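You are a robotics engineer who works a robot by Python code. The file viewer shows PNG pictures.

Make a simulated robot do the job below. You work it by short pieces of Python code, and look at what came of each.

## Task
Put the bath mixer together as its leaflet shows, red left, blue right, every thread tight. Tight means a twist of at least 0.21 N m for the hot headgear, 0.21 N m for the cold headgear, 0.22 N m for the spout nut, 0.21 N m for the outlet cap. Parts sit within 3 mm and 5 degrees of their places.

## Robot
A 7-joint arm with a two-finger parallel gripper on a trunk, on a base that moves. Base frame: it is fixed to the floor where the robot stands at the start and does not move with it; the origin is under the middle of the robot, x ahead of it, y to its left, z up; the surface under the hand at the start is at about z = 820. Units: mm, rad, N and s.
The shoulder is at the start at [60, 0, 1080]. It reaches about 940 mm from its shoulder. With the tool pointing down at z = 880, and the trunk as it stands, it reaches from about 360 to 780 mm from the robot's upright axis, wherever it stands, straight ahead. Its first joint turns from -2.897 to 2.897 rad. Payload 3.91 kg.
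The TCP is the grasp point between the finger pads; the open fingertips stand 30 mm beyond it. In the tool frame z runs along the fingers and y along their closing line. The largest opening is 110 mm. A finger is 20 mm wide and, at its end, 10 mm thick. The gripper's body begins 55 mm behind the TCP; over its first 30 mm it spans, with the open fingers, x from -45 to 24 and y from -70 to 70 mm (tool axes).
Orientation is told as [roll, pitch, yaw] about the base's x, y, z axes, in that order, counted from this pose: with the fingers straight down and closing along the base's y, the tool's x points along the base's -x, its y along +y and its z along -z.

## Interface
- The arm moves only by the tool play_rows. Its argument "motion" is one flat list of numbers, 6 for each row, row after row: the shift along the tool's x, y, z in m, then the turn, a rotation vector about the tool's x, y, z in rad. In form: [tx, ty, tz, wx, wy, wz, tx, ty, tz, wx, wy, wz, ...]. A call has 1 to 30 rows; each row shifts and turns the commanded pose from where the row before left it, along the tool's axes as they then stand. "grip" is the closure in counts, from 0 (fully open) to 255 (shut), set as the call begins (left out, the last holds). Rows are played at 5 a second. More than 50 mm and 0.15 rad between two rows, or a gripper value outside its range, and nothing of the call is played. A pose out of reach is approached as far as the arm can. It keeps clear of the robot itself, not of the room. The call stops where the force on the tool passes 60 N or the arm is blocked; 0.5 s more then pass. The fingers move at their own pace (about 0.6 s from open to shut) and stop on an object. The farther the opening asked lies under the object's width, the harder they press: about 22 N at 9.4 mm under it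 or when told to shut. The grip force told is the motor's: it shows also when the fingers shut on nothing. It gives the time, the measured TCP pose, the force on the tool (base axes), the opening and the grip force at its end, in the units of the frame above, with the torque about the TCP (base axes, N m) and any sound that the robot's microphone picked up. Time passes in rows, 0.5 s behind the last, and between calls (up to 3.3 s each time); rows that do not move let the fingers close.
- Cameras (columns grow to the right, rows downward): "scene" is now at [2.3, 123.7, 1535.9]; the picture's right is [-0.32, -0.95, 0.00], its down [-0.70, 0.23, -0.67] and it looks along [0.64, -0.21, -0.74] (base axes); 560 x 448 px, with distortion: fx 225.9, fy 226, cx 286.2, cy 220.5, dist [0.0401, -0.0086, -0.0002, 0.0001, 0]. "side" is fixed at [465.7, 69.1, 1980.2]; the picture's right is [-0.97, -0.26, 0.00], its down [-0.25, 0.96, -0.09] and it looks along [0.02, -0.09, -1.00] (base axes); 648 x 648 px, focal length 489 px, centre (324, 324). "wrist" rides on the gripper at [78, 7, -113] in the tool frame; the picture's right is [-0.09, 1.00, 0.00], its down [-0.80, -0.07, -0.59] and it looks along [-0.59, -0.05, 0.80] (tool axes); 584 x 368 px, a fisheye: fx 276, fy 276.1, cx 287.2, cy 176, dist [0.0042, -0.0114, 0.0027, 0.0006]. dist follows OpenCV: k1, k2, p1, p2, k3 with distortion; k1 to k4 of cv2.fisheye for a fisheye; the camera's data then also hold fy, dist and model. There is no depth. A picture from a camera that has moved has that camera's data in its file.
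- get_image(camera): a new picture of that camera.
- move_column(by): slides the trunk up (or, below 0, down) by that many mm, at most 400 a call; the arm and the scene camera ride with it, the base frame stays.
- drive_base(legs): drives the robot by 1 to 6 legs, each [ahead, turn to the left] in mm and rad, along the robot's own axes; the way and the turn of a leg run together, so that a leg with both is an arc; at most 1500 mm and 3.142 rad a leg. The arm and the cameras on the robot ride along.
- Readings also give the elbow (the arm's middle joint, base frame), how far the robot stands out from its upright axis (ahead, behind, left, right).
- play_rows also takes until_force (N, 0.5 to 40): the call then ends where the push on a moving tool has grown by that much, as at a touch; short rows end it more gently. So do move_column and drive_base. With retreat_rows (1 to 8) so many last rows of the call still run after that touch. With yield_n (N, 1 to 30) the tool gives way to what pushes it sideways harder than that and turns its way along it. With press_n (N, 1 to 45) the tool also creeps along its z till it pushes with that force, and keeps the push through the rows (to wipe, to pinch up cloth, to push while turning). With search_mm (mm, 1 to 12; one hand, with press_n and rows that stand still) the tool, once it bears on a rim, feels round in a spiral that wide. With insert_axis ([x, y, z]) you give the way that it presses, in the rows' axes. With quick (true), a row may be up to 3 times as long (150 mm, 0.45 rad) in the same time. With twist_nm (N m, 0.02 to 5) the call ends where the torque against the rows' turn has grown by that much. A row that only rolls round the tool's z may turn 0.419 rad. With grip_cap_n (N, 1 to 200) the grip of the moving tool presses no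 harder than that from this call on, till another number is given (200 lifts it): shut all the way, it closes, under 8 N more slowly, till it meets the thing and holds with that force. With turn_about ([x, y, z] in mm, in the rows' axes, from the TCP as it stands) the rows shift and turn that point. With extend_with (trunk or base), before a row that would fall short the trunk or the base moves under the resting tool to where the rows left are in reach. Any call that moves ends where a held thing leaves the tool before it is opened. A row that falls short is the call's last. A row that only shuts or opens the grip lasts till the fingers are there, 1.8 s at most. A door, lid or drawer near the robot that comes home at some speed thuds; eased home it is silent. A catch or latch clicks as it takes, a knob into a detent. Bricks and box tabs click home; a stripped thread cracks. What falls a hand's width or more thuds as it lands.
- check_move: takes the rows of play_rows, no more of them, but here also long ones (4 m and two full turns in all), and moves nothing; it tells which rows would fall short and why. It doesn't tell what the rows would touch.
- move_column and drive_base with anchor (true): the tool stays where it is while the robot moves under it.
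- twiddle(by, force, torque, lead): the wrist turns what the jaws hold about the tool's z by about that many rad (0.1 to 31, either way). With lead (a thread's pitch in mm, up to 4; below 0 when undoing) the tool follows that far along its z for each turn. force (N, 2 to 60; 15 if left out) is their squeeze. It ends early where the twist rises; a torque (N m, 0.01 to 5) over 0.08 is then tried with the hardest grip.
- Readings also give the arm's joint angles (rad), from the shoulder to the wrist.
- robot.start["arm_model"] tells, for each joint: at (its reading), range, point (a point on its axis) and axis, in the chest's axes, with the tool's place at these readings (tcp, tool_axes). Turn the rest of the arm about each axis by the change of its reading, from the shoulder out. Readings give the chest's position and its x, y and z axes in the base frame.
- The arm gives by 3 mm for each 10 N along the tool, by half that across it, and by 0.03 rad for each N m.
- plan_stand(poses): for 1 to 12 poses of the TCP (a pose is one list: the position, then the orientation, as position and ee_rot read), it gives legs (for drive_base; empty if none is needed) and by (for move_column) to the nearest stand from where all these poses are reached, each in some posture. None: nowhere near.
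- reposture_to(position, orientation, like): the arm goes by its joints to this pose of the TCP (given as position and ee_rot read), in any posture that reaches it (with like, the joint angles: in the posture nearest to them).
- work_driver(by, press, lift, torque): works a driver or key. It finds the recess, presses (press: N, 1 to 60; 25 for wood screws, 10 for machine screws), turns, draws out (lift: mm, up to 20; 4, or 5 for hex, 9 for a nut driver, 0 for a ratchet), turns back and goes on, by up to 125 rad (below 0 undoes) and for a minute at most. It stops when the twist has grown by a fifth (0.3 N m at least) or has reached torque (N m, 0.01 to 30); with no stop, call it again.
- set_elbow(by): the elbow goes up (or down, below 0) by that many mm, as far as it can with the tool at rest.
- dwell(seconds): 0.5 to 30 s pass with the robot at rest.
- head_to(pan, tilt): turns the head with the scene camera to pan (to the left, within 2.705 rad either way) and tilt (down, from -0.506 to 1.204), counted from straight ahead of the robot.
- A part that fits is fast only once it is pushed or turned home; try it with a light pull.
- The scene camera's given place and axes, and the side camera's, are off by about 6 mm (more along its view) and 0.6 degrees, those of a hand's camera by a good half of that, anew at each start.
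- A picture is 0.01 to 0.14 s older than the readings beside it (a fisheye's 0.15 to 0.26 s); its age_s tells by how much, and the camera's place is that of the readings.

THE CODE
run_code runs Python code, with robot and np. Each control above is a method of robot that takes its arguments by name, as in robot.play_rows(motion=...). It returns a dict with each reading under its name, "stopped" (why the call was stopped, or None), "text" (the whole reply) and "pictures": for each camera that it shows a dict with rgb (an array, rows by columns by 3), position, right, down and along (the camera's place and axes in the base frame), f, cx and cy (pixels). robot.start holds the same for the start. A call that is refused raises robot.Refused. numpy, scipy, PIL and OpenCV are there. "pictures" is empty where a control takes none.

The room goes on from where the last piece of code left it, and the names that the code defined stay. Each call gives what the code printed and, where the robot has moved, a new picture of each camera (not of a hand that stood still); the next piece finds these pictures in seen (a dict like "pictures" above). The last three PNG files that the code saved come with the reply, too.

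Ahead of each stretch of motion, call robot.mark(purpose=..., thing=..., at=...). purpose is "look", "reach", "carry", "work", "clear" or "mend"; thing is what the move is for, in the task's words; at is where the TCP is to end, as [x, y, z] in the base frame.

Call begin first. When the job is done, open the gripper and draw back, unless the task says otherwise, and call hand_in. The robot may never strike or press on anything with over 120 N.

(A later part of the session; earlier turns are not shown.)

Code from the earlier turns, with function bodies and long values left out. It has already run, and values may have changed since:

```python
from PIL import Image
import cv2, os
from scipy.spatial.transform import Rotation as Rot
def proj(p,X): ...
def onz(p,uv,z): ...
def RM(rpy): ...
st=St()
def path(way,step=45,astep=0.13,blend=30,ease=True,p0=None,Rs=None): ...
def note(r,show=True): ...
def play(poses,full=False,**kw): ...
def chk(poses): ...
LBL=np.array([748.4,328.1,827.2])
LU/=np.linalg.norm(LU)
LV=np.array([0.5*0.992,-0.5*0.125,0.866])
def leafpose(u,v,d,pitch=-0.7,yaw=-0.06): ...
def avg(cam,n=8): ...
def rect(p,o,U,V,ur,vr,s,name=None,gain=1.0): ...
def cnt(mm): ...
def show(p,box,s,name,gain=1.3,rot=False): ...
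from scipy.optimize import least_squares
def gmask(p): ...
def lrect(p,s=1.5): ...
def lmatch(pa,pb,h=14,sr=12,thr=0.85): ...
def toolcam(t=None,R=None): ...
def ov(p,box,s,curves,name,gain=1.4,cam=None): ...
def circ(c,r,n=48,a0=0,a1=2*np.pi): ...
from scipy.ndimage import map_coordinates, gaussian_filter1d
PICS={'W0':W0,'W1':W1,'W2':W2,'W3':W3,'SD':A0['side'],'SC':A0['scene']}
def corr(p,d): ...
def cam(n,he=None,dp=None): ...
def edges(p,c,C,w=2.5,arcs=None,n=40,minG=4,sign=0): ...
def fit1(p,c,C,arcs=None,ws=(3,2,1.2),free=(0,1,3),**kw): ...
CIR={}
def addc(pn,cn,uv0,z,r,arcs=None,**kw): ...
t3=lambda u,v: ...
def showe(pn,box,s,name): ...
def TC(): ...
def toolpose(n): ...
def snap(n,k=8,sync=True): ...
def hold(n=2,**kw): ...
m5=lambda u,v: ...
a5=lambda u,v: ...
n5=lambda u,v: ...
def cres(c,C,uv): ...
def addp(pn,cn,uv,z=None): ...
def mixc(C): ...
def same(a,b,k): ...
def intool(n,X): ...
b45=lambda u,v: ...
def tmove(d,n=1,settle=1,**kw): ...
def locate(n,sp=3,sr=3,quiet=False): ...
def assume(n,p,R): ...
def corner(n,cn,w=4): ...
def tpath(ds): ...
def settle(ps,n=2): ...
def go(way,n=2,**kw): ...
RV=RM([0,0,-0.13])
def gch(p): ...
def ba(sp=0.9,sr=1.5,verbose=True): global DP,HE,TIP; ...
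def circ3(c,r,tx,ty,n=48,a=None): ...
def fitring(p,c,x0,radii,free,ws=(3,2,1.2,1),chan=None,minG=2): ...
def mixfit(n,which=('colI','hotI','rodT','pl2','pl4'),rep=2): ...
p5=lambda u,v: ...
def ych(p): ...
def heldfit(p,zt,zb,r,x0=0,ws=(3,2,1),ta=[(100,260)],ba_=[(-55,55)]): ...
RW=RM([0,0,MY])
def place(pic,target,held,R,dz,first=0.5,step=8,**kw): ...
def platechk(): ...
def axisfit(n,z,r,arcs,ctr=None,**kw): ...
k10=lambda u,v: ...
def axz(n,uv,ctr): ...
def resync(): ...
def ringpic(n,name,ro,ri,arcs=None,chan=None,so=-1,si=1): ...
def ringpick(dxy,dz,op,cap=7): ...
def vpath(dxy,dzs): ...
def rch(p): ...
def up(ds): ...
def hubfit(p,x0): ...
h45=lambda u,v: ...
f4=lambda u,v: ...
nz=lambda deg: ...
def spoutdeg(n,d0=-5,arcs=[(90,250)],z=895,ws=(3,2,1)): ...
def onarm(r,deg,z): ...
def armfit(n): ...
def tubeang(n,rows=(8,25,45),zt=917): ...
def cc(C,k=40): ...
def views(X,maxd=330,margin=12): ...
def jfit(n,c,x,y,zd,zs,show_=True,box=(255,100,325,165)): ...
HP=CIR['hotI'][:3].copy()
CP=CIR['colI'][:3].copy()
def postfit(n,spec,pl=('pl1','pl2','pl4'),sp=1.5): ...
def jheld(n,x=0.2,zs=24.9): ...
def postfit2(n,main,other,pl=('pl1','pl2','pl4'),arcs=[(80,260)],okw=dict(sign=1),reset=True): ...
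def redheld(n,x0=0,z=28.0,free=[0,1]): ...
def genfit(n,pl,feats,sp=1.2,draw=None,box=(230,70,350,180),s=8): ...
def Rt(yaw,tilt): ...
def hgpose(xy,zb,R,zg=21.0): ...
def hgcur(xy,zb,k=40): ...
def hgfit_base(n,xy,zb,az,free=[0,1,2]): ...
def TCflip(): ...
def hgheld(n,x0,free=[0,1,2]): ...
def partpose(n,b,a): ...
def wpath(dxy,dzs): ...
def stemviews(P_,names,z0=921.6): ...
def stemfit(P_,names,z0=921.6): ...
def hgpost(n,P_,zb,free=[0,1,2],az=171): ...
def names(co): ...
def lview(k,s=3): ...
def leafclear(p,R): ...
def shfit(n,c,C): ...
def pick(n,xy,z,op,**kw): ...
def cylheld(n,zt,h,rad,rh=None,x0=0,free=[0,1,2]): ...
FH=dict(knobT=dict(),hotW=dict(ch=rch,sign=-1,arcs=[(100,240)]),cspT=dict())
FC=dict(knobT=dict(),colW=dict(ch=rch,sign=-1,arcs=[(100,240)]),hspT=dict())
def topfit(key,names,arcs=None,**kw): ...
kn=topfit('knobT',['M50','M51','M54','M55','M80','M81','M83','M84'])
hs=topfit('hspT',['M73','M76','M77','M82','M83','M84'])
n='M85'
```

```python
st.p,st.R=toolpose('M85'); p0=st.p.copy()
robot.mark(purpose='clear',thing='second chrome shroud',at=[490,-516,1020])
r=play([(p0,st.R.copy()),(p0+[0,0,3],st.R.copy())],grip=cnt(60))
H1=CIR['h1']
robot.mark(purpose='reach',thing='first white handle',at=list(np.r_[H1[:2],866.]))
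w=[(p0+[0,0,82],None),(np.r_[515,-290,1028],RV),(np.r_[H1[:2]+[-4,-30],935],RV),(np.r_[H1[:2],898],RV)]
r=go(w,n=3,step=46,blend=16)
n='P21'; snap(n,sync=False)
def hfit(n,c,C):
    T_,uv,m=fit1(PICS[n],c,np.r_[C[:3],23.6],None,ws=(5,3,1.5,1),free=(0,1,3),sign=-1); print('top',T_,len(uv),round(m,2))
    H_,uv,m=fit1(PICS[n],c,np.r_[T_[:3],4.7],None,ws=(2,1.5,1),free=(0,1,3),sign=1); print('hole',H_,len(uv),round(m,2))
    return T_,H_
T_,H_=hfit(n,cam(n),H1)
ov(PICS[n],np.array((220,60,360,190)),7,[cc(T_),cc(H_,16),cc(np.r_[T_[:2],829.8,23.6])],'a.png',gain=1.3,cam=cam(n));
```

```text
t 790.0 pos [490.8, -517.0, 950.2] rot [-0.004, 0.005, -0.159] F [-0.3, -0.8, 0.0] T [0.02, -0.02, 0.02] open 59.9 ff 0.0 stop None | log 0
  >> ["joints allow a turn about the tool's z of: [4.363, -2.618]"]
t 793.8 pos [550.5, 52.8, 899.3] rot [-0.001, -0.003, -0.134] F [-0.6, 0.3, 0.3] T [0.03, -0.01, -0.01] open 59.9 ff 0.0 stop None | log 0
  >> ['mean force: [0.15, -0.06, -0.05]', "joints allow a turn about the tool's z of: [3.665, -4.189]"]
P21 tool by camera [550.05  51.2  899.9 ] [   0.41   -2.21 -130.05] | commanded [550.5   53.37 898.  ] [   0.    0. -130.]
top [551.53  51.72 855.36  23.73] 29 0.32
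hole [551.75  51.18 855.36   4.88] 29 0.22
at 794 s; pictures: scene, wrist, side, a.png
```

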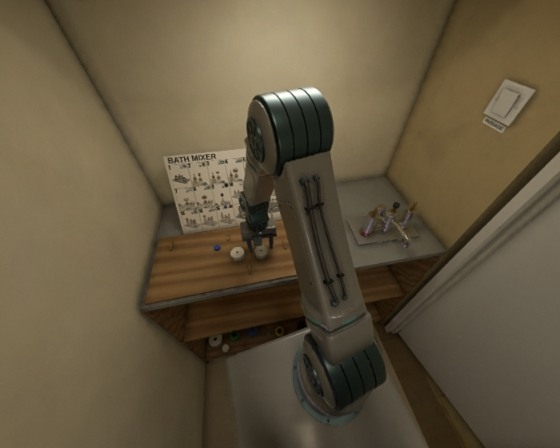

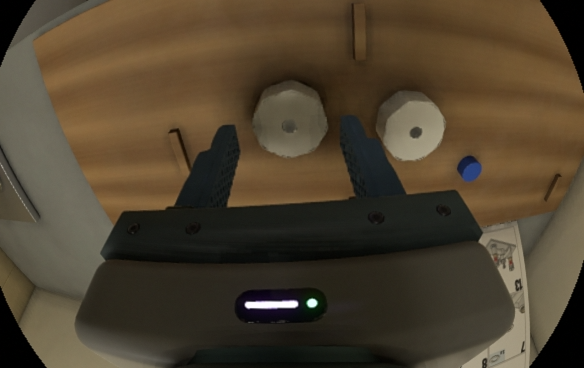

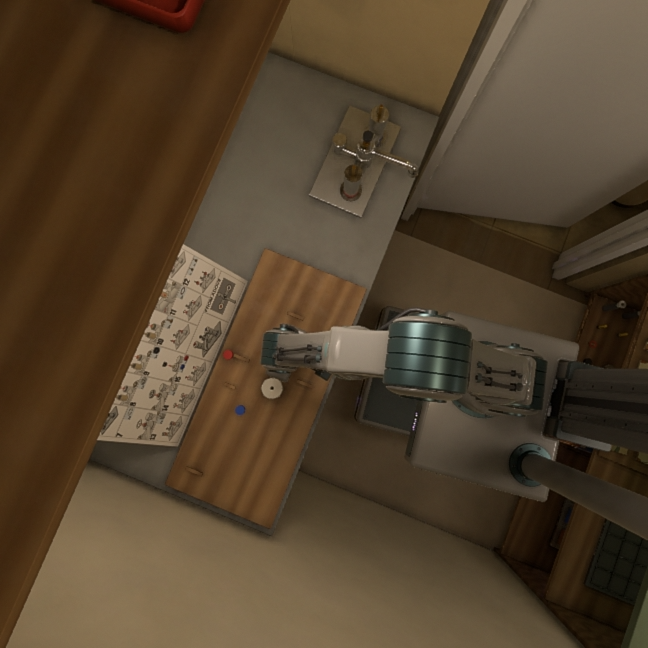

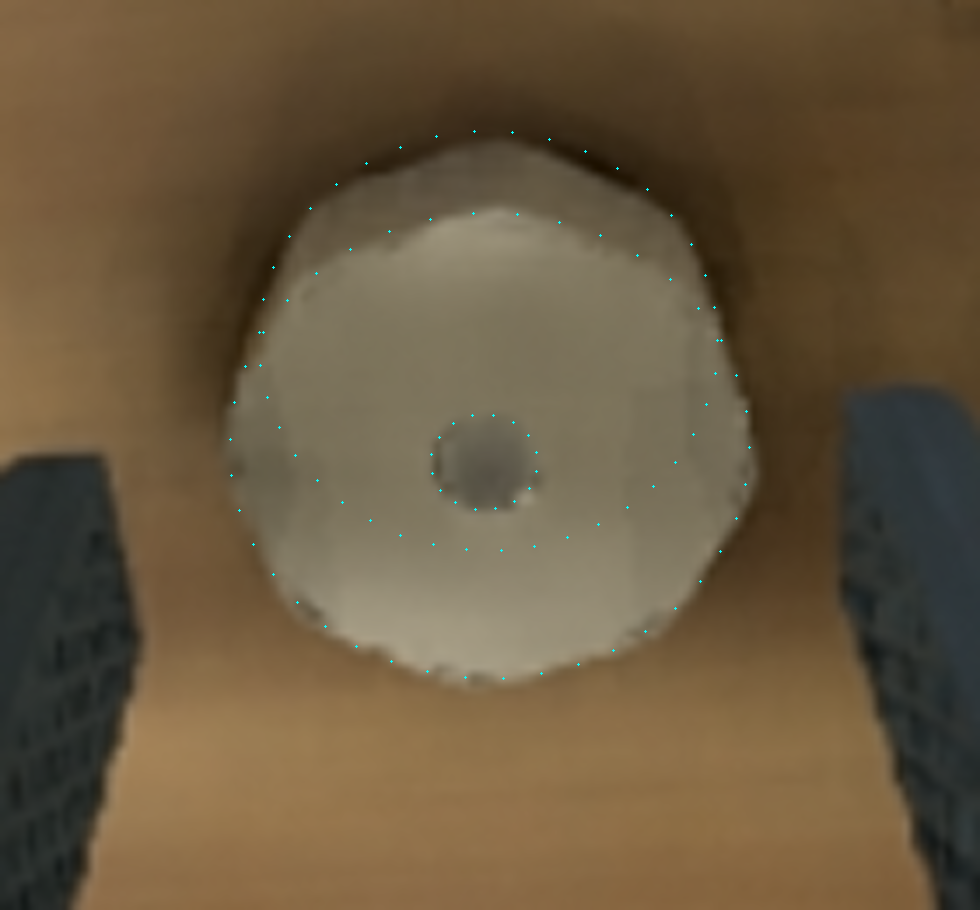

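```python
def lobes(n,c,C,R=23.6,sign=-1,arcs=None):
    uv=edges(PICS[n],c,np.r_[C[:3],R],3,arcs,n=120,sign=sign); X=onz(c,uv,C[2]); d=X[:,:2]-C[:2]
    a=np.arctan2(d[:,1],d[:,0]); rr=np.linalg.norm(d,axis=1)
    A_=np.c_[np.ones_like(a),np.cos(a),np.sin(a),np.cos(8*a),np.sin(8*a)]
    o=least_squares(lambda v:A_@v-rr,[R,0,0,0,0],loss='soft_l1',f_scale=0.25); v=o.x
    ph=np.degrees(np.arctan2(v[4],v[3]))/8; print('r',round(v[0],2),'centre',C[:2]+v[1:3],'amp',round(np.hypot(v[3],v[4]),2),'lobe at deg',round(ph,1),len(a)); return np.r_[C[:2]+v[1:3],C[2]],ph
c1,ph1=lobes('P21',cam('P21'),T_)
T2,H2=hfit('P21',cam('P21'),np.array([571,138,855.36])); c2,ph2=lobes('P21',cam('P21'),T2)
def lcrop(k,u0,u1,v0,v1,s=10):
    us=np.arange(u0,u1,1/s); vs=np.arange(v1,v0,-1/s); uu,vv=np.meshgrid(us,vs)
    X=LBL+uu[...,None]*LU+vv[...,None]*LV
    m=proj(cam(k),X.reshape(-1,3)).reshape(*uu.shape,2).astype(np.float32)
    return np.clip(cv2.remap(PICS[k]['f32'],m[...,0],m[...,1],cv2.INTER_CUBIC)*1.9,0,255).astype(np.uint8)
Image.fromarray(np.vstack([np.hstack([lcrop('G8',315,410,15,75,7),lcrop('P11',315,410,15,75,7)]),np.hstack([lcrop('W2',315,410,15,75,7),lcrop('G5',315,410,15,75,7)])])).save('a.png')
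```

```text
r 23.76 centre [551.61  51.76] amp 0.44 lobe at deg -15.7 117
top [572.39 135.84 855.36  23.61] 28 0.42
hole [572.87 136.38 855.36   4.61] 40 0.15
r 23.64 centre [572.54 135.95] amp 0.47 lobe at deg 11.4 119
at 794 s; pictures: a.png
```

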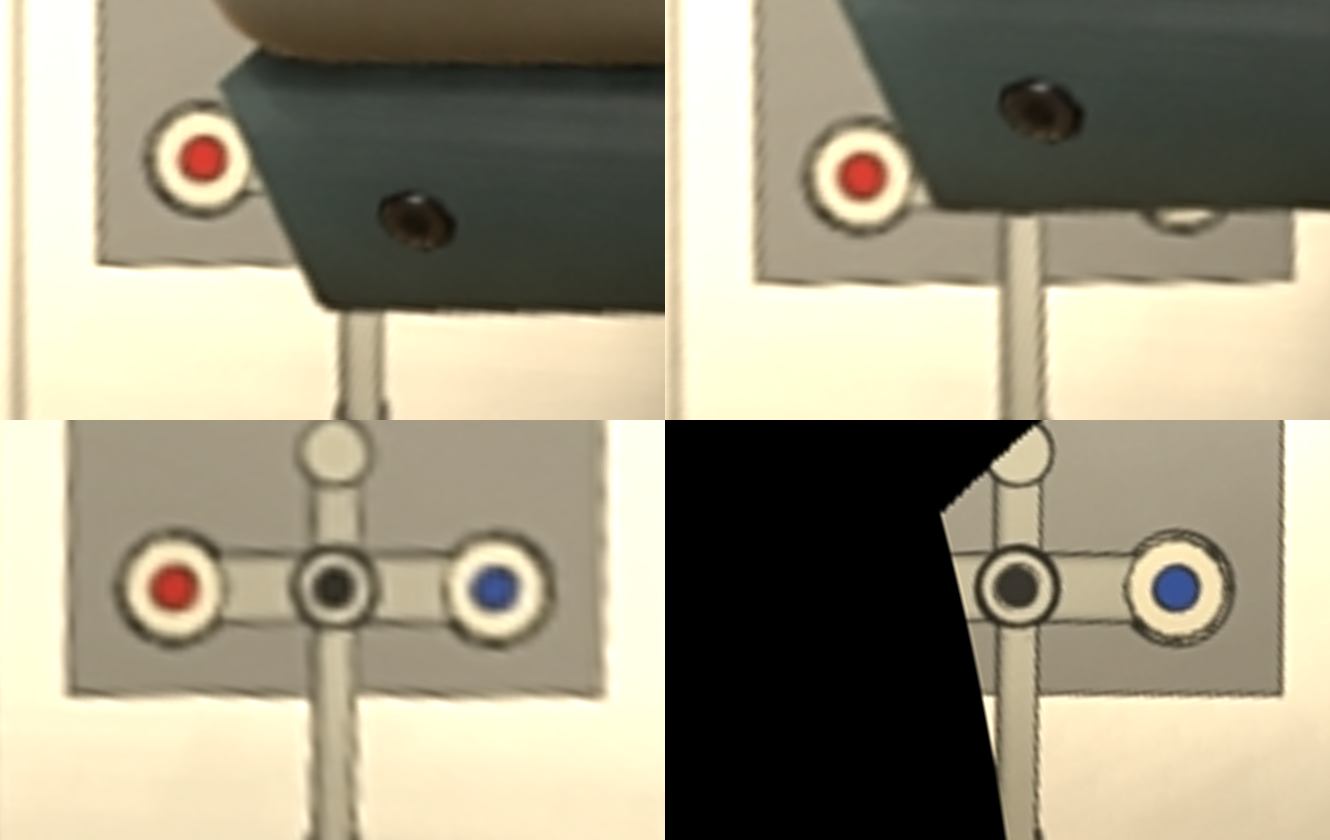

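```python
def pick(n,xy,z,op,R=None,**kw):
    R=RV if R is None else R
    st.p,st.R=toolpose(n); q=np.r_[xy[:2],z]; rv=Rot.from_matrix(st.R.T@R).as_rotvec(); Rs=[st.R@Rot.from_rotvec(rv*f).as_matrix() for f in(0.45,0.9,1)]
    play([(st.p+(q-st.p)*np.array([0.7,0.7,0.4]),Rs[0]),(st.p+(q-st.p)*np.array([1,1,0.82]),Rs[1]),(q,R)],grip=cnt(op))
    return hold(4,grip=255,**(kw or dict(grip_cap_n=200)))
r=pick('P21',[551.65,51.55],866.0,58,RM([0,0,np.radians(-15.7)]))
n='G17'; snap(n,sync=False)
def hheld(n,zt=10.6,x0=0):
    c=TCflip()
    a,uv,m=fit1(PICS[n],c,[-x0,0,-zt,23.7],[(-65,50),(120,230)],ws=(4,2.5,1.5),free=(0,1),sign=-1,n=60)
    h,uv2,m2=fit1(PICS[n],c,[a[0],a[1],-zt,4.7],None,ws=(2,1.5,1),free=(0,1,3),minG=2)
    b,uv3,m3=fit1(PICS[n],c,[a[0],a[1],-zt-25.5,23.7],[(125,225)],ws=(3,2,1.5),free=(0,1),sign=-1,n=60)
    f=np.array([-1,1,-1,1]); print('top',a*f,len(uv),round(m,2),'| hole',h*f,len(uv2),round(m2,2),'| bottom',b*f,len(uv3),round(m3,2))
    return a*f,h*f,b*f
a,h,b=hheld(n)
ov(PICS[n],np.array((220,80,360,210)),7,[cc(a),cc(h,16),cc(b)],'a.png',gain=1.4,cam=TC());
```

```text
t 794.9 pos [551.8, 52.0, 864.2] rot [0.001, 0.002, -0.271] F [-0.8, -0.1, -0.4] T [-0.02, -0.03, 0.02] open 57.9 ff 0.0 stop None | log 0
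  >> ["joints allow a turn about the tool's z of: [3.665, -4.363]"]
t 796.0 pos [551.6, 51.9, 864.3] rot [-0.001, 0.002, -0.271] F [0.0, 0.1, -0.1] T [0.04, 0.01, 0.0] open 45.1 ff 22.0 stop None | log 0
  >> ['mean force: [-0.16, -0.23, 0.26]', "joints allow a turn about the tool's z of: [3.665, -4.363]"]
G17 tool by camera [552.44  51.04 863.9 ] [   0.14    2.79 -268.88] | commanded [551.65  51.55 866.  ] [   0.      0.   -274.02]
top [ 1.43  0.61 10.6  23.7 ] 18 0.67 | hole [ 0.85  0.   10.6   5.21] 33 0.16 | bottom [-0.35  0.17 36.1  23.7 ] 9 0.66
at 796 s; pictures: scene, wrist, side, a.png
```

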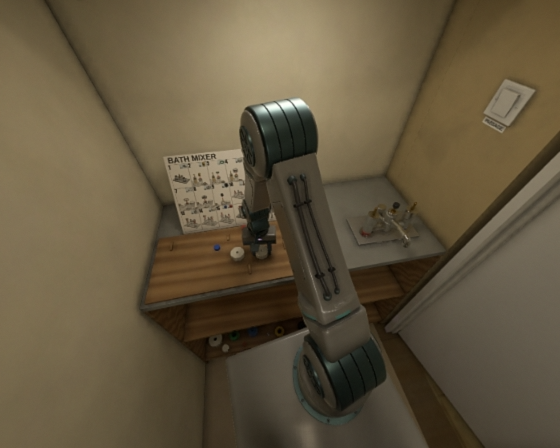

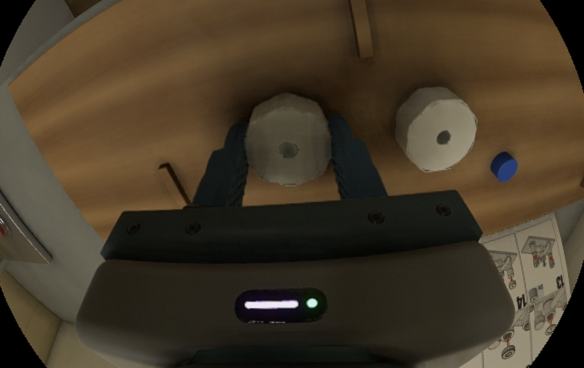

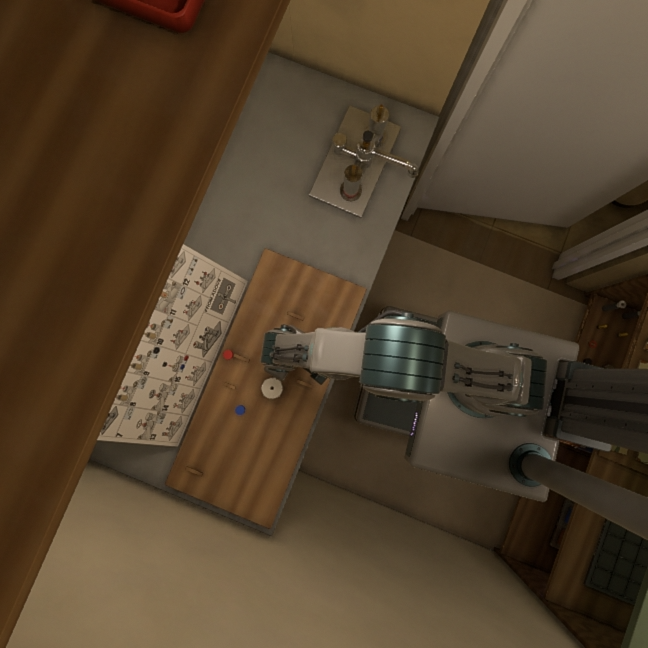

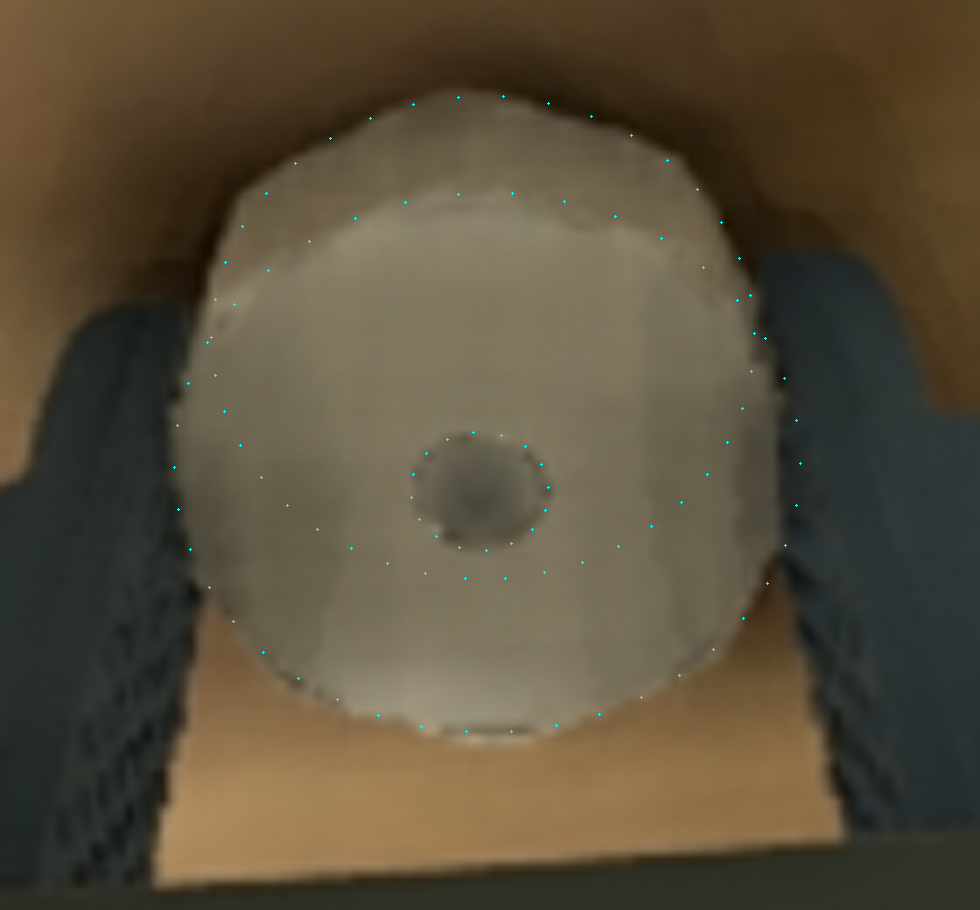

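```python
CIR['h2']=np.r_[c2[:2],855.36,23.64]; CIR['h2H']=H2.copy()
Bc,uv,m=fit1(PICS['P21'],cam('P21'),CIR['blue'],ws=(4,2,1),free=(0,1)); print(Bc,m); CIR['blueP']=Bc
genfit('G17',(),dict(h2=dict(sign=-1),h2H=dict(sign=1),blueP=dict()),sp=2)
print(intool('G17',np.r_[551.65,51.55,855.36]))
for z in(8.5,9.2,10): 
    c=TCflip(); lobes('G17',c,np.array([-1.5,0,-z]),23.7,-1,[(-60,50),(120,235)])
```

```text
[632.22 203.96 841.41  10.75] 0.12486399865964387
  h2 [-0.05  0.04] 36 0.31
  h2H [ 0.12 -0.01] 60 0.13
  blueP [-0.01  0.02] 59 0.14
G17 dp [-0.49  1.5  -0.34 -0.15 -0.58 -0.02] cost 15.3 tool [553.2   50.15 865.08] [  -0.35    2.67 -269.21] cmd [551.65  51.55 866.  ] [   0.      0.   -274.02]
  corners []
[1.84 0.94 9.72]
r 23.55 centre [-2.37  0.25] amp 0.56 lobe at deg -0.2 62
r 23.58 centre [-2.16  0.37] amp 0.44 lobe at deg 0.4 68
r 23.67 centre [-1.73  0.45] amp 0.4 lobe at deg 1.8 69
at 796 s; pictures: none, as the robot has not moved
```

```python
held=np.array([1.6,0.05,35.1])
tg=CIR['hspT'][:3]+[0,0,11]-RW@held
robot.mark(purpose='carry',thing='first white handle onto the hot spindle',at=list(np.r_[tg[:2],973.]))
st.p,st.R=toolpose('G17'); p0=st.p.copy()
w=[(p0+[0,-2,50],None),(np.r_[528,-240,1025],RW),(tg+[1,8,20],RW),(tg,RW)]
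r=go(w,n=3,step=44,blend=14)
n='M86'; snap(n,sync=False)
a,h,b=hheld(n,9.6,1.6)
CIR['cshT']=np.r_[CP[:2]+[0.2,0],937.3,20.35]; CIR['hshT']=np.r_[HP[:2]+[0.3,0],937.3,20.35]
FH=dict(knobT=dict(),cspT=dict())
genfit(n,('pl1','pl3'),FH,draw=['knobT','cspT','hspT','cshT','hshT'],box=(70,30,370,200),s=4)
print(intool(n,CIR['hspT'][:3]))
```

```text
t 799.3 pos [512.1, -366.1, 1019.6] rot [-0.001, -0.001, -0.165] F [-0.5, -0.3, -1.0] T [0.0, 0.02, -0.03] open 45.0 ff 21.4 stop None | log 0
  >> ['mean force: [0.11, -0.35, -0.64]', "joints allow a turn about the tool's z of: [4.363, -3.142]"]
M86 tool by camera [ 511.9  -366.64 1018.15] [  -1.12   -0.13 -162.22] | commanded [ 515.7  -368.54 1018.74] [   0.      0.   -155.66]
top [ 2.83  0.99  9.6  23.7 ] 10 0.81 | hole [2.69 0.03 9.6  4.72] 35 0.24 | bottom [ 0.58  0.18 35.1  23.7 ] 8 0.3
  knobT [0.   0.01] 52 0.23
  cspT [-0.05  0.04] 55 0.22
M86 dp [-0.18  2.3  -1.13  0.88  1.5  -0.46] cost 16.6 tool [ 512.94 -366.88 1020.36] [  -0.11    0.67 -160.96] cmd [ 515.7  -368.54 1018.74] [   0.      0.   -155.66]
  corners [('pl1', array([-0.3,  1.5])), ('pl3', array([-0.5,  0.1]))]
[-1.42 -1.15 47.72]
at 799 s; pictures: scene, wrist, side, a.png
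```

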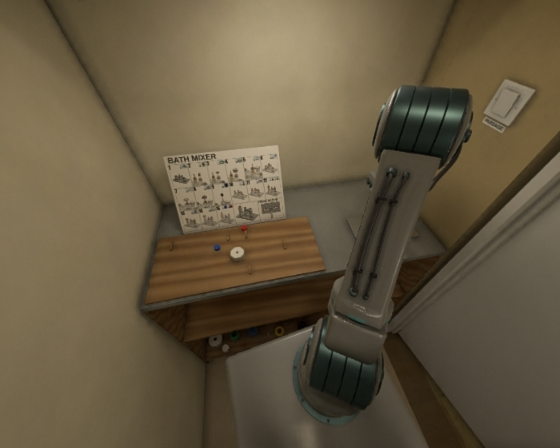

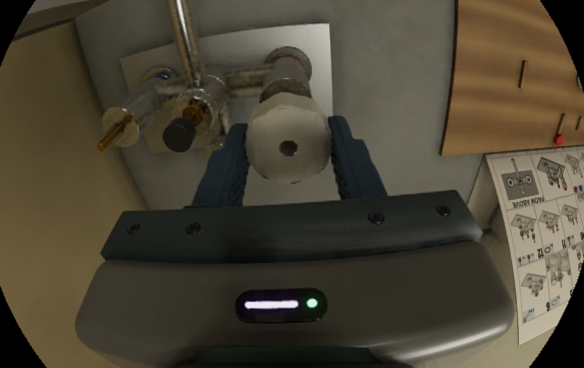

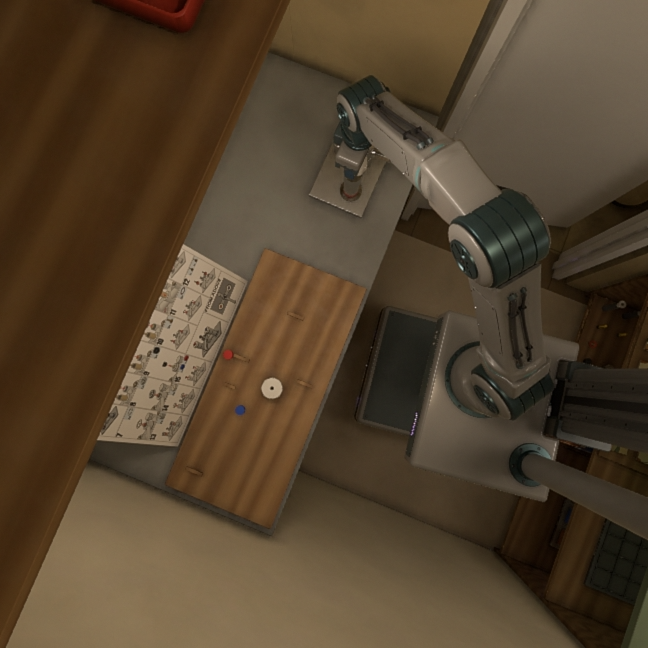

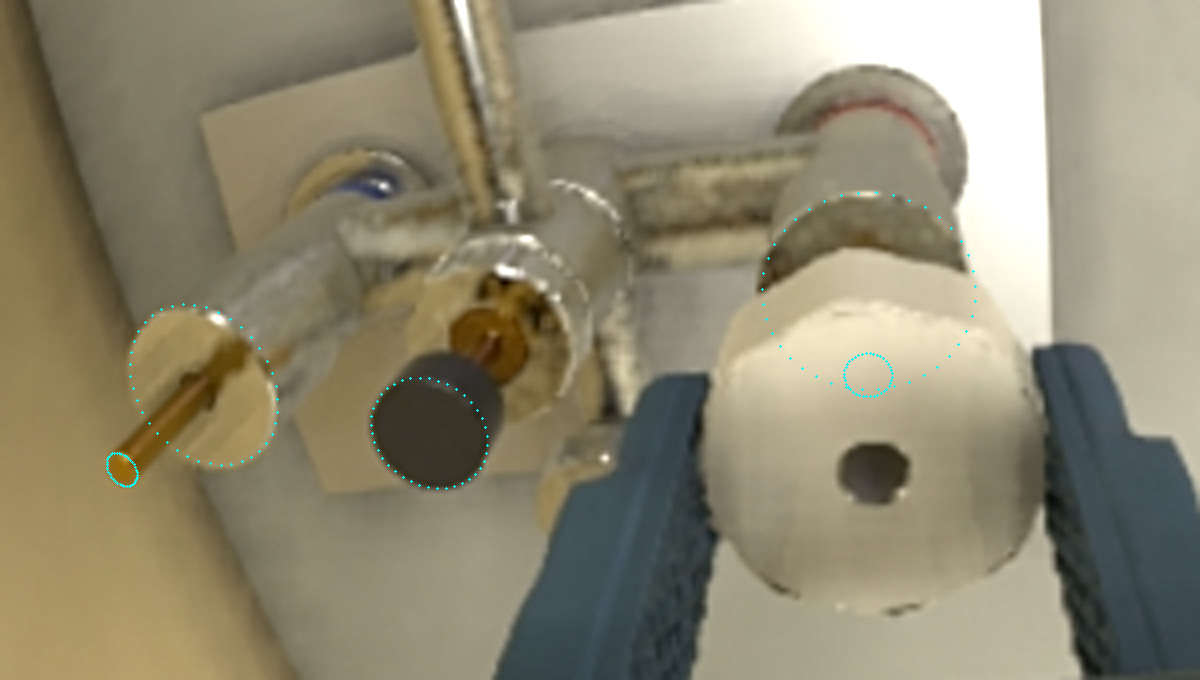

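```python
def hmodel(x,ph,R=23.7,amp=0.47,H=25.5,Rb=23.7,ab=0.47):
    Q=Rot.from_rotvec([x[3],x[4],0]).as_matrix(); a=np.radians(np.arange(0,360,3.))
    def ring(r,am,dz): rr=r+am*np.cos(8*(a-ph)); return x[:3]+np.c_[rr*np.cos(a),rr*np.sin(a),0*a+dz]@Q.T
    return ring(R,amp,0),ring(Rb,ab,-H),ring(4.75,0,0)
def nedge(p,c,X,idx,w):
    u=proj(c,X); t=np.roll(u,-1,0)-np.roll(u,1,0); nn=np.c_[t[:,1],-t[:,0]]; nn/=np.linalg.norm(nn,axis=1,keepdims=True)
    s=np.arange(-w-1,w+1.01,0.125); out=[]
    for i in idx:
        xy=u[i]+s[:,None]*nn[i]; pr=np.stack([map_coordinates(p['f32'][...,k],[xy[:,1],xy[:,0]],order=1) for k in range(3)],1)
        g=np.linalg.norm(gaussian_filter1d(pr,4,axis=0,order=1,mode='nearest')*8,axis=1); g[:8]=0; g[-8:]=0; j=g.argmax()
        if g[j]>3 and 8<j<len(s)-9: out.append((i,u[i]+nn[i]*s[j],nn[i]))
    return out
def hfull(n,c,x0,ph,free,arcs=(((-55,50),),((120,230),),((0,357),)),**kw):
    x=np.r_[x0,ph].astype(float)
    for w in(3,2,1.2,1):
        M=hmodel(x[:5],x[5],**kw); E=[nedge(PICS[n],c,X,[i%120 for a0,a1 in ar for i in range(int(a0/3),int(a1/3)+1)][::(3 if j==2 else 1)],w) for j,(X,ar) in enumerate(zip(M,arcs))]
        def f(v):
            y=x.copy(); y[free]=v; M=hmodel(y[:5],y[5],**kw)
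            return np.concatenate([[ (proj(c,X[i][None])[0]-uv)@nn for i,uv,nn in e] for X,e in zip(M,E)])
        o=least_squares(f,x[free],loss='soft_l1',f_scale=0.3,x_scale=np.array([1,1,1,.05,.05,.1])[free]); x[free]=o.x
    print(n,x[:3],'tilt mrad',x[3:5]*1000,'lobe',round(np.degrees(x[5]),1),'res',round(float(np.median(np.abs(o.fun))),2),[len(e) for e in E]); return x
xb=hfull('P21',cam('P21'),[551.6,51.6,855.36,0,0],np.radians(-15.7),[0,1,2,3,4,5],arcs=(((-100,85),),((110,230),),((0,357),)))
xb=hfull('P21',cam('P21'),[551.6,51.6,855.36,0,0],np.radians(-15.7),[0,1,2,3,4,5],arcs=(((-100,85),),((110,230),),((0,357),)),H=24.3)
ims=[]
for k in('G17','M86'):
    for H in(25.5,24.3): xx=hfull(k,TCflip(),[-1.8,0,-9.6,0,0],0.0,[0,1,3,4,5],H=H)
    ims.append(ov(PICS[k],np.array((235,80,345,200)),6,list(hmodel(xx[:5],xx[5],H=H)),None,gain=1.5,cam=TCflip()))
Image.fromarray(np.hstack(ims)).save('a.png')
```

```text
P21 [553.06  50.7  852.67] tilt mrad [ 47.71 -47.91] lobe -14.7 res 0.27 [50, 35, 37]
P21 [552.71  50.87 853.37] tilt mrad [ 42.65 -39.53] lobe -14.7 res 0.25 [49, 36, 35]
G17 [-1.21  0.54 -9.6 ] tilt mrad [-16.67  -5.95] lobe 9.0 res 0.24 [18, 17, 30]
G17 [-1.22  0.38 -9.6 ] tilt mrad [-20.36 -42.49] lobe -1.2 res 0.34 [10, 35, 31]
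M86 [-2.55  0.03 -9.6 ] tilt mrad [ -6.32 -94.86] lobe 2.7 res 0.21 [0, 35, 35]
M86 [-2.56  0.03 -9.6 ] tilt mrad [ -6.76 -81.86] lobe 3.2 res 0.18 [0, 35, 35]
at 799 s; pictures: a.png
```

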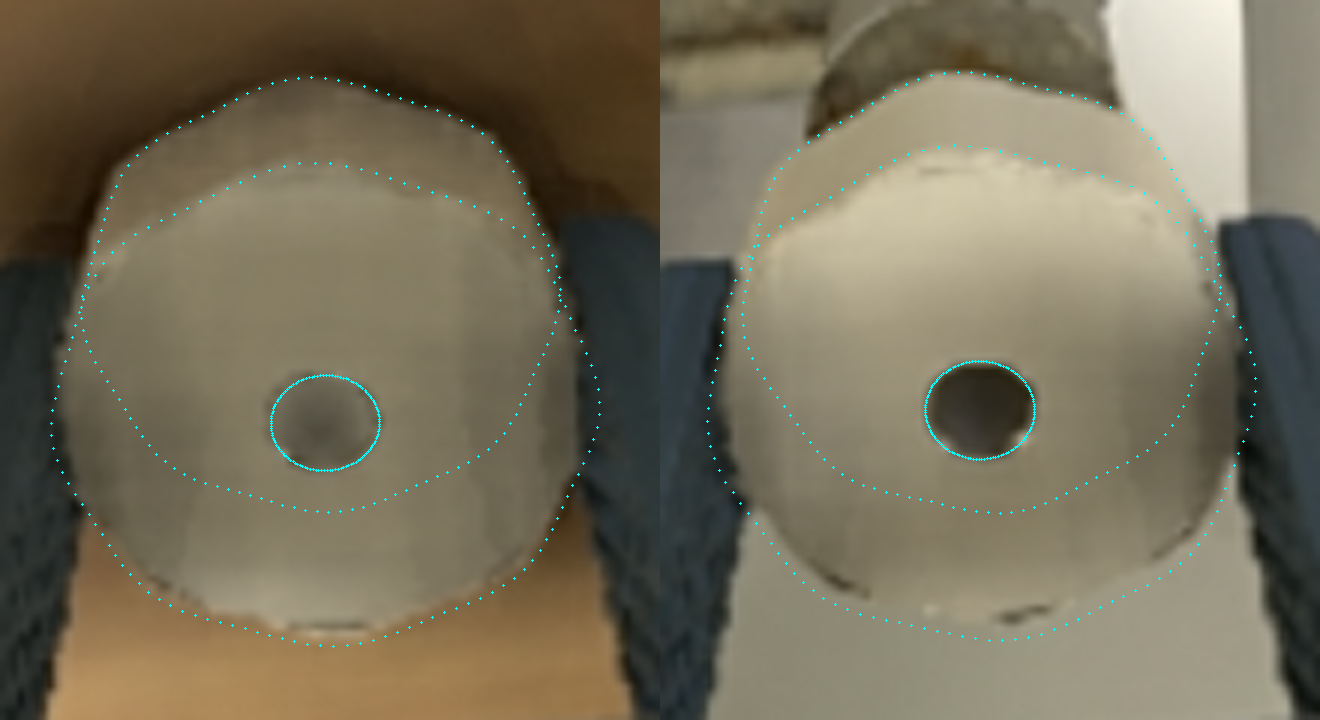

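```python
Vh=sorted(views(CIR['h2'],330,25),key=lambda t:t[1]); print([(v[0],round(v[1]),round(v[2])) for v in Vh])
ims=[]
for k,d_,a_,u in Vh[:6]:
    b_=np.array([u[0]-52,max(0,u[1]-60),0,0]).round().astype(int); b_[2:]=b_[:2]+104
    im=ov(PICS[k],b_,4,[m_x[::2] for m_x in hmodel(np.r_[CIR['h2'][:3],0,0],np.radians(11.4))],None,gain=1.3,cam=cam(k))
    pad=np.zeros((416,416,3),np.uint8); pad[:im.shape[0],:im.shape[1]]=im; ims.append(pad)
Image.fromarray(np.vstack([np.hstack(ims[:3]),np.hstack(ims[3:])])).save('a.png')
```

```text
[('G17', 165, 41), ('G10', 186, 41), ('P21', 198, 37), ('P14', 199, 39), ('G16', 230, 54), ('P20', 249, 48), ('P10', 270, 57), ('G9', 322, 64), ('P13', 323, 64), ('P12', 327, 62)]
Traceback (most recent call last):
  File "code199", line 5, in <module>
    im=ov(PICS[k],b_,4,[m_x[::2] for m_x in hmodel(np.r_[CIR['h2'][:3],0,0],np.radians(11.4))],None,gain=1.3,cam=cam(k))
  File "code10", line 13, in ov
    im=show(p,box,s,None,gain).copy(); cam=p if cam is None else cam
       ~~~~^^^^^^^^^^^^^^^^^^^
  File "code8", line 11, in show
    im=cv2.resize(a,None,fx=s,fy=s,interpolation=cv2.INTER_CUBIC)
cv2.error: OpenCV(4.12.0) /io/opencv/modules/imgproc/src/resize.cpp:4208: error: (-215:Assertion failed) !ssize.empty() in function 'resize'
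at 799 s; pictures: none, as the robot has not moved
```

```python
names=['G17','G10','P21','P14','G16']
def hm2(v,ph):
    zt,R,zh,rh,Rb,am=v; a=np.radians(np.arange(0,360,3.)); out=[]
    for r_,am_,z in((R,am,zt),(Rb,am,829.8),(rh,0,zh)):
        rr=r_+am_*np.cos(8*(a-ph)); out.append(np.c_[rr*np.cos(a),rr*np.sin(a),0*a+z])
    return out
v=np.array([855.36,23.65,855.36,4.7,23.6,0.47]); ph=np.radians(11.4)
off={k:np.r_[CIR['h2'][:2],0.] for k in names}
for k in names:
    Hh,uv,m=fit1(PICS[k],cam(k),np.r_[CIR['h2'][:3],4.7],None,ws=(5,3,1.5),free=(0,1),sign=1); off[k][:2]=Hh[:2]
for w in(3,2,1.2,1):
    E={}
    for k in names:
        c=cam(k); az=np.degrees(np.arctan2(*(c['position']-off[k])[[1,0]])); M=[X+off[k] for X in hm2(v,ph)]
        idx=lambda a0,a1,s=1:[i%120 for i in range(int(a0/3),int(a1/3)+1,s)]
        E[k]=[nedge(PICS[k],c,M[0],idx(0,357) if k in('G17','G10','P21','P14','G16') else [],w),nedge(PICS[k],c,M[1],idx(az-65,az+65),w),nedge(PICS[k],c,M[2],idx(0,357,4),w)]
    def f(x):
        M=hm2(x[:6],x[6]); out=[]
        for j,k in enumerate(names):
            o_=x[7+3*j:10+3*j]; c=cam(k)
            for X,e in zip(M,E[k]):
                if e: out.append(np.sum((proj(c,X[[i for i,_,_ in e]]+o_)-np.array([u for _,u,_ in e]))*np.array([n_ for _,_,n_ in e]),1))
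            out.append([o_[2]/1.0*0.5])
        return np.concatenate(out)
    o=least_squares(f,np.r_[v,ph,np.concatenate([off[k] for k in names])],loss='soft_l1',f_scale=0.3); v=o.x[:6]; ph=o.x[6]
    for j,k in enumerate(names): off[k]=o.x[7+3*j:10+3*j]
print('zt,R,zhole,rh,Rb,amp',v,np.degrees(ph),np.median(np.abs(o.fun))); print(off)
ims=[]
for k in names[:4]:
    u=proj(cam(k),np.r_[off[k][:2],850][None])[0]; b_=np.array([max(0,u[0]-52),max(0,u[1]-52),0,0]).round().astype(int); b_[2:]=b_[:2]+104
    ims.append(ov(PICS[k],b_,5,[X[::2]+off[k] for X in hm2(v,ph)],None,gain=1.3,cam=cam(k)))
Image.fromarray(np.vstack([np.hstack(ims[:2]),np.hstack(ims[2:])])).save('a.png')
```

```text
zt,R,zhole,rh,Rb,amp [850.39  24.62 850.72   4.74  24.58   0.66] 10.967579399024679 0.1379497532204892
{'G17': array([576.3 , 138.53,   0.18]), 'G10': array([575.8 , 133.97,   0.93]), 'P21': array([576.17, 138.53,  -0.67]), 'P14': array([575.47, 135.42,  -0.4 ]), 'G16': array([572.05, 130.74,   0.23])}
at 799 s; pictures: a.png
```

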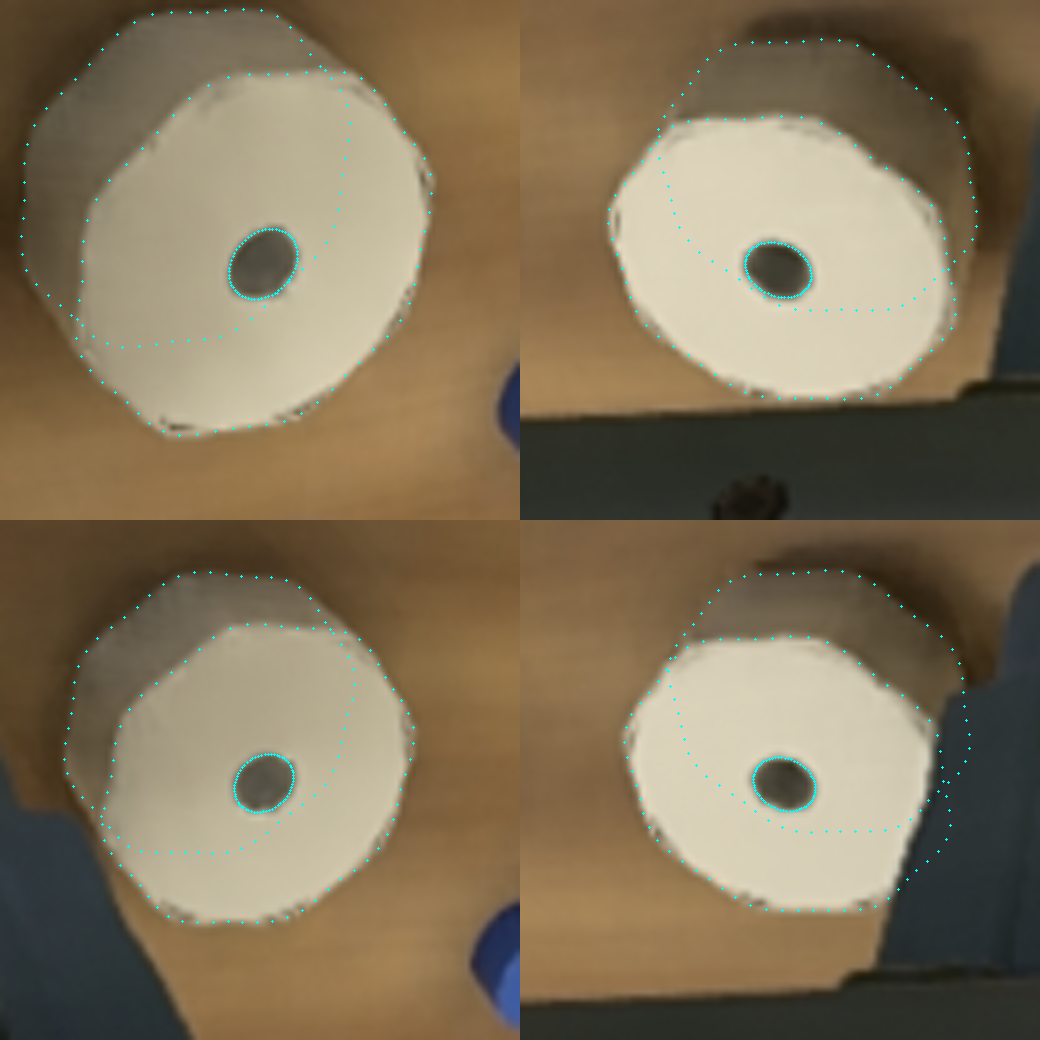

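```python
def hm2(v,ph):
    zt,R,zh,rh,zb,am=v; a=np.radians(np.arange(0,360,3.)); out=[]
    for r_,am_,z in((R,am,zt),(R,am,zb),(rh,0,zh)):
        rr=r_+am_*np.cos(8*(a-ph)); out.append(np.c_[rr*np.cos(a),rr*np.sin(a),0*a+z])
    return out
def f(x):
    M=hm2(x[:6],x[6]); out=[]; mean=np.mean(x[7:].reshape(-1,3),0)
    for j,k in enumerate(names):
        o_=x[7+3*j:10+3*j]; c=cam(k)
        for X,e in zip(M,E[k]):
            if e: out.append(np.sum((proj(c,X[[i for i,_,_ in e]]+o_)-np.array([u for _,u,_ in e]))*np.array([n_ for _,_,n_ in e]),1))
        out.append([o_[2]*0.7,(o_[0]-mean[0])*0.7,(o_[1]-mean[1])*0.7])
    return np.concatenate(out)
o=least_squares(f,np.r_[855.3,23.65,855.5,4.6,835,0.63,ph,np.tile(np.r_[CIR['h2'][:2],0],5)],loss='soft_l1',f_scale=0.5); print(o.x[:6],np.median(np.abs(o.fun))); print(o.x[7:].reshape(-1,3))
vh=o.x[:6]
for k in('G17','M86'):
    for fr in([0,1,2,5],[0,1,2,4,5]):
        xx=hfull(k,TCflip(),[-1.5 if k=='G17' else -2.5,0,-10.5,0,0],0.0,fr,H=vh[0]-vh[4],R=vh[1],Rb=vh[1],amp=vh[5],ab=vh[5],arcs=(((-55,50),(120,230)),((120,230),),((0,357),)))
ims=[ov(PICS['M86'],np.array((235,80,345,200)),7,list(hmodel(xx[:5],xx[5],H=vh[0]-vh[4],R=vh[1],Rb=vh[1],amp=vh[5],ab=vh[5])),'a.png',gain=1.5,cam=TCflip())]
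```

```text
[854.9   23.86 855.23   4.6  835.01   0.64] 0.13836730724570714
[[573.4  136.63  -0.36]
 [572.9  136.51   0.8 ]
 [573.09 136.37  -0.17]
 [572.63 137.94  -0.1 ]
 [572.35 136.6    0.06]]
G17 [-1.6   0.12 -9.79] tilt mrad [0. 0.] lobe 0.1 res 0.31 [54, 37, 25]
G17 [-1.61  0.17 -9.77] tilt mrad [0.   0.19] lobe 0.3 res 0.32 [54, 37, 27]
M86 [ -1.36  -0.1  -12.34] tilt mrad [0. 0.] lobe 4.0 res 0.23 [63, 36, 37]
M86 [ -1.34  -0.11 -12.3 ] tilt mrad [0.   5.06] lobe 4.2 res 0.2 [61, 36, 38]
at 799 s; pictures: a.png
```

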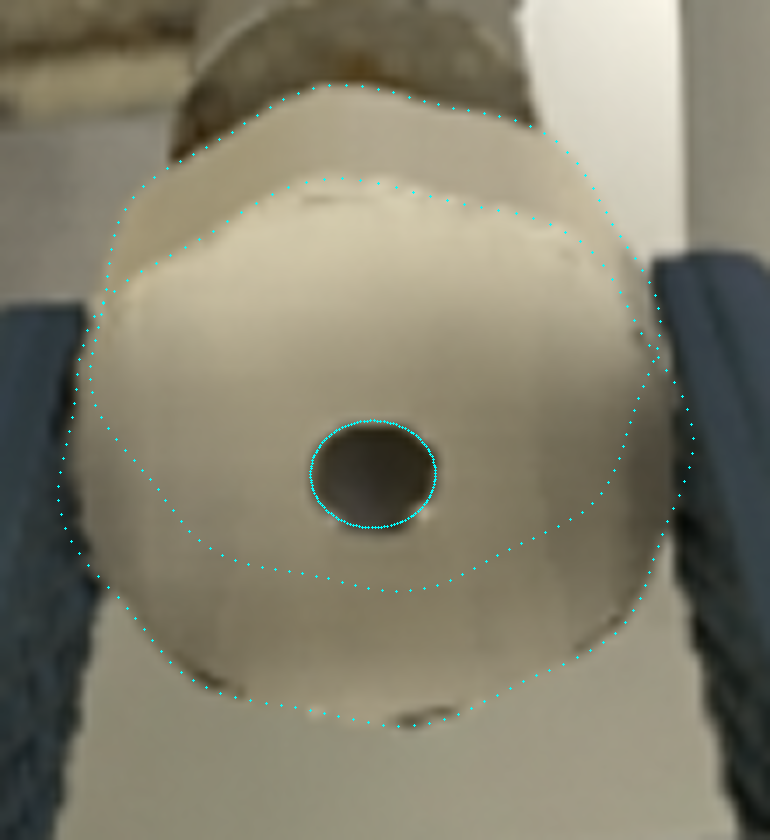

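```python
held=np.array([1.7,-0.05,36.6])
FH=dict(knobT=dict(),cspT=dict(),hshT=dict(arcs=[(115,225)]))
genfit('M86',('pl1','pl3'),FH); print(intool('M86',CIR['hspT'][:3]))
def place2(n,target,held,R,dz,**kw):
    Rm=st.mR.copy(); q=np.array(target[:3])+[0,0,dz]-R@held
    st.R=Rm; st.p=np.array(target[:3])-Rm@intool(n,np.array(target[:3]))
    m1=q.copy(); m1[2]=(st.p[2]+q[2])/2
    return go([(m1,R),(q,R)],step=8,blend=1,ease=False,n=3)
r=place2('M86',CIR['hspT'],held,RW,3.0)
n='M87'; snap(n,sync=False)
genfit(n,('pl1','pl3'),FH,draw=['knobT','cspT','hspT','cshT','hshT'],box=(70,30,370,200),s=4)
print(intool(n,CIR['hspT'][:3]))
HK=dict(H=vh[0]-vh[4],R=vh[1],Rb=vh[1],amp=vh[5],ab=vh[5],arcs=(((-55,50),(120,230)),((120,230),),((0,357),)))
xx=hfull(n,TCflip(),[-1.7,0,-11.5,0,0],0.07,[0,1,2,5],**HK)
```

```text
knobT [-0.09  0.08] 50 0.22
  cspT [-0.02 -0.07] 55 0.16
  hshT [ 0.06 -0.19] 17 0.14
M86 dp [-0.18  2.16 -2.18  1.33  4.24 -2.74] cost 23.8 tool [ 512.27 -366.34 1021.09] [   0.77    1.04 -157.49] cmd [ 515.7  -368.54 1018.74] [   0.      0.   -155.66]
  corners [('pl1', array([0.1, 0.6])), ('pl3', array([-0.5, -0. ]))]
[-2.19 -1.63 48.45]
t 800.4 pos [515.8, -367.5, 1010.3] rot [-0.002, 0.0, -0.156] F [0.4, 0.2, -0.1] T [0.03, 0.01, 0.02] open 45.0 ff 22.2 stop None | log 0
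  >> ['mean force: [-0.31, -0.23, -0.66]', "joints allow a turn about the tool's z of: [4.363, -3.142]"]
M87 tool by camera [ 514.6  -366.82 1010.4 ] [  -2.96   -0.58 -152.76] | commanded [ 515.82 -368.46 1012.24] [   0.      0.   -155.66]
  knobT [0.   0.08] 44 0.18
  cspT [-0.06 -0.04] 56 0.11
  hshT [ 0.02 -0.05] 15 0.18
M87 dp [-0.75  1.56 -0.27  0.42  4.54 -2.45] cost 18.0 tool [ 515.58 -367.21 1011.51] [  -0.74   -0.35 -148.09] cmd [ 515.82 -368.46 1012.24] [   0.      0.   -155.66]
  corners [('pl1', array([-0.1,  0.4])), ('pl3', array([-0.3, -0.3]))]
[ 1.29 -1.21 38.87]
M87 [ -1.3   -0.08 -12.48] tilt mrad [0. 0.] lobe 3.8 res 0.21 [61, 37, 36]
at 800 s; pictures: scene, wrist, side, a.png
```

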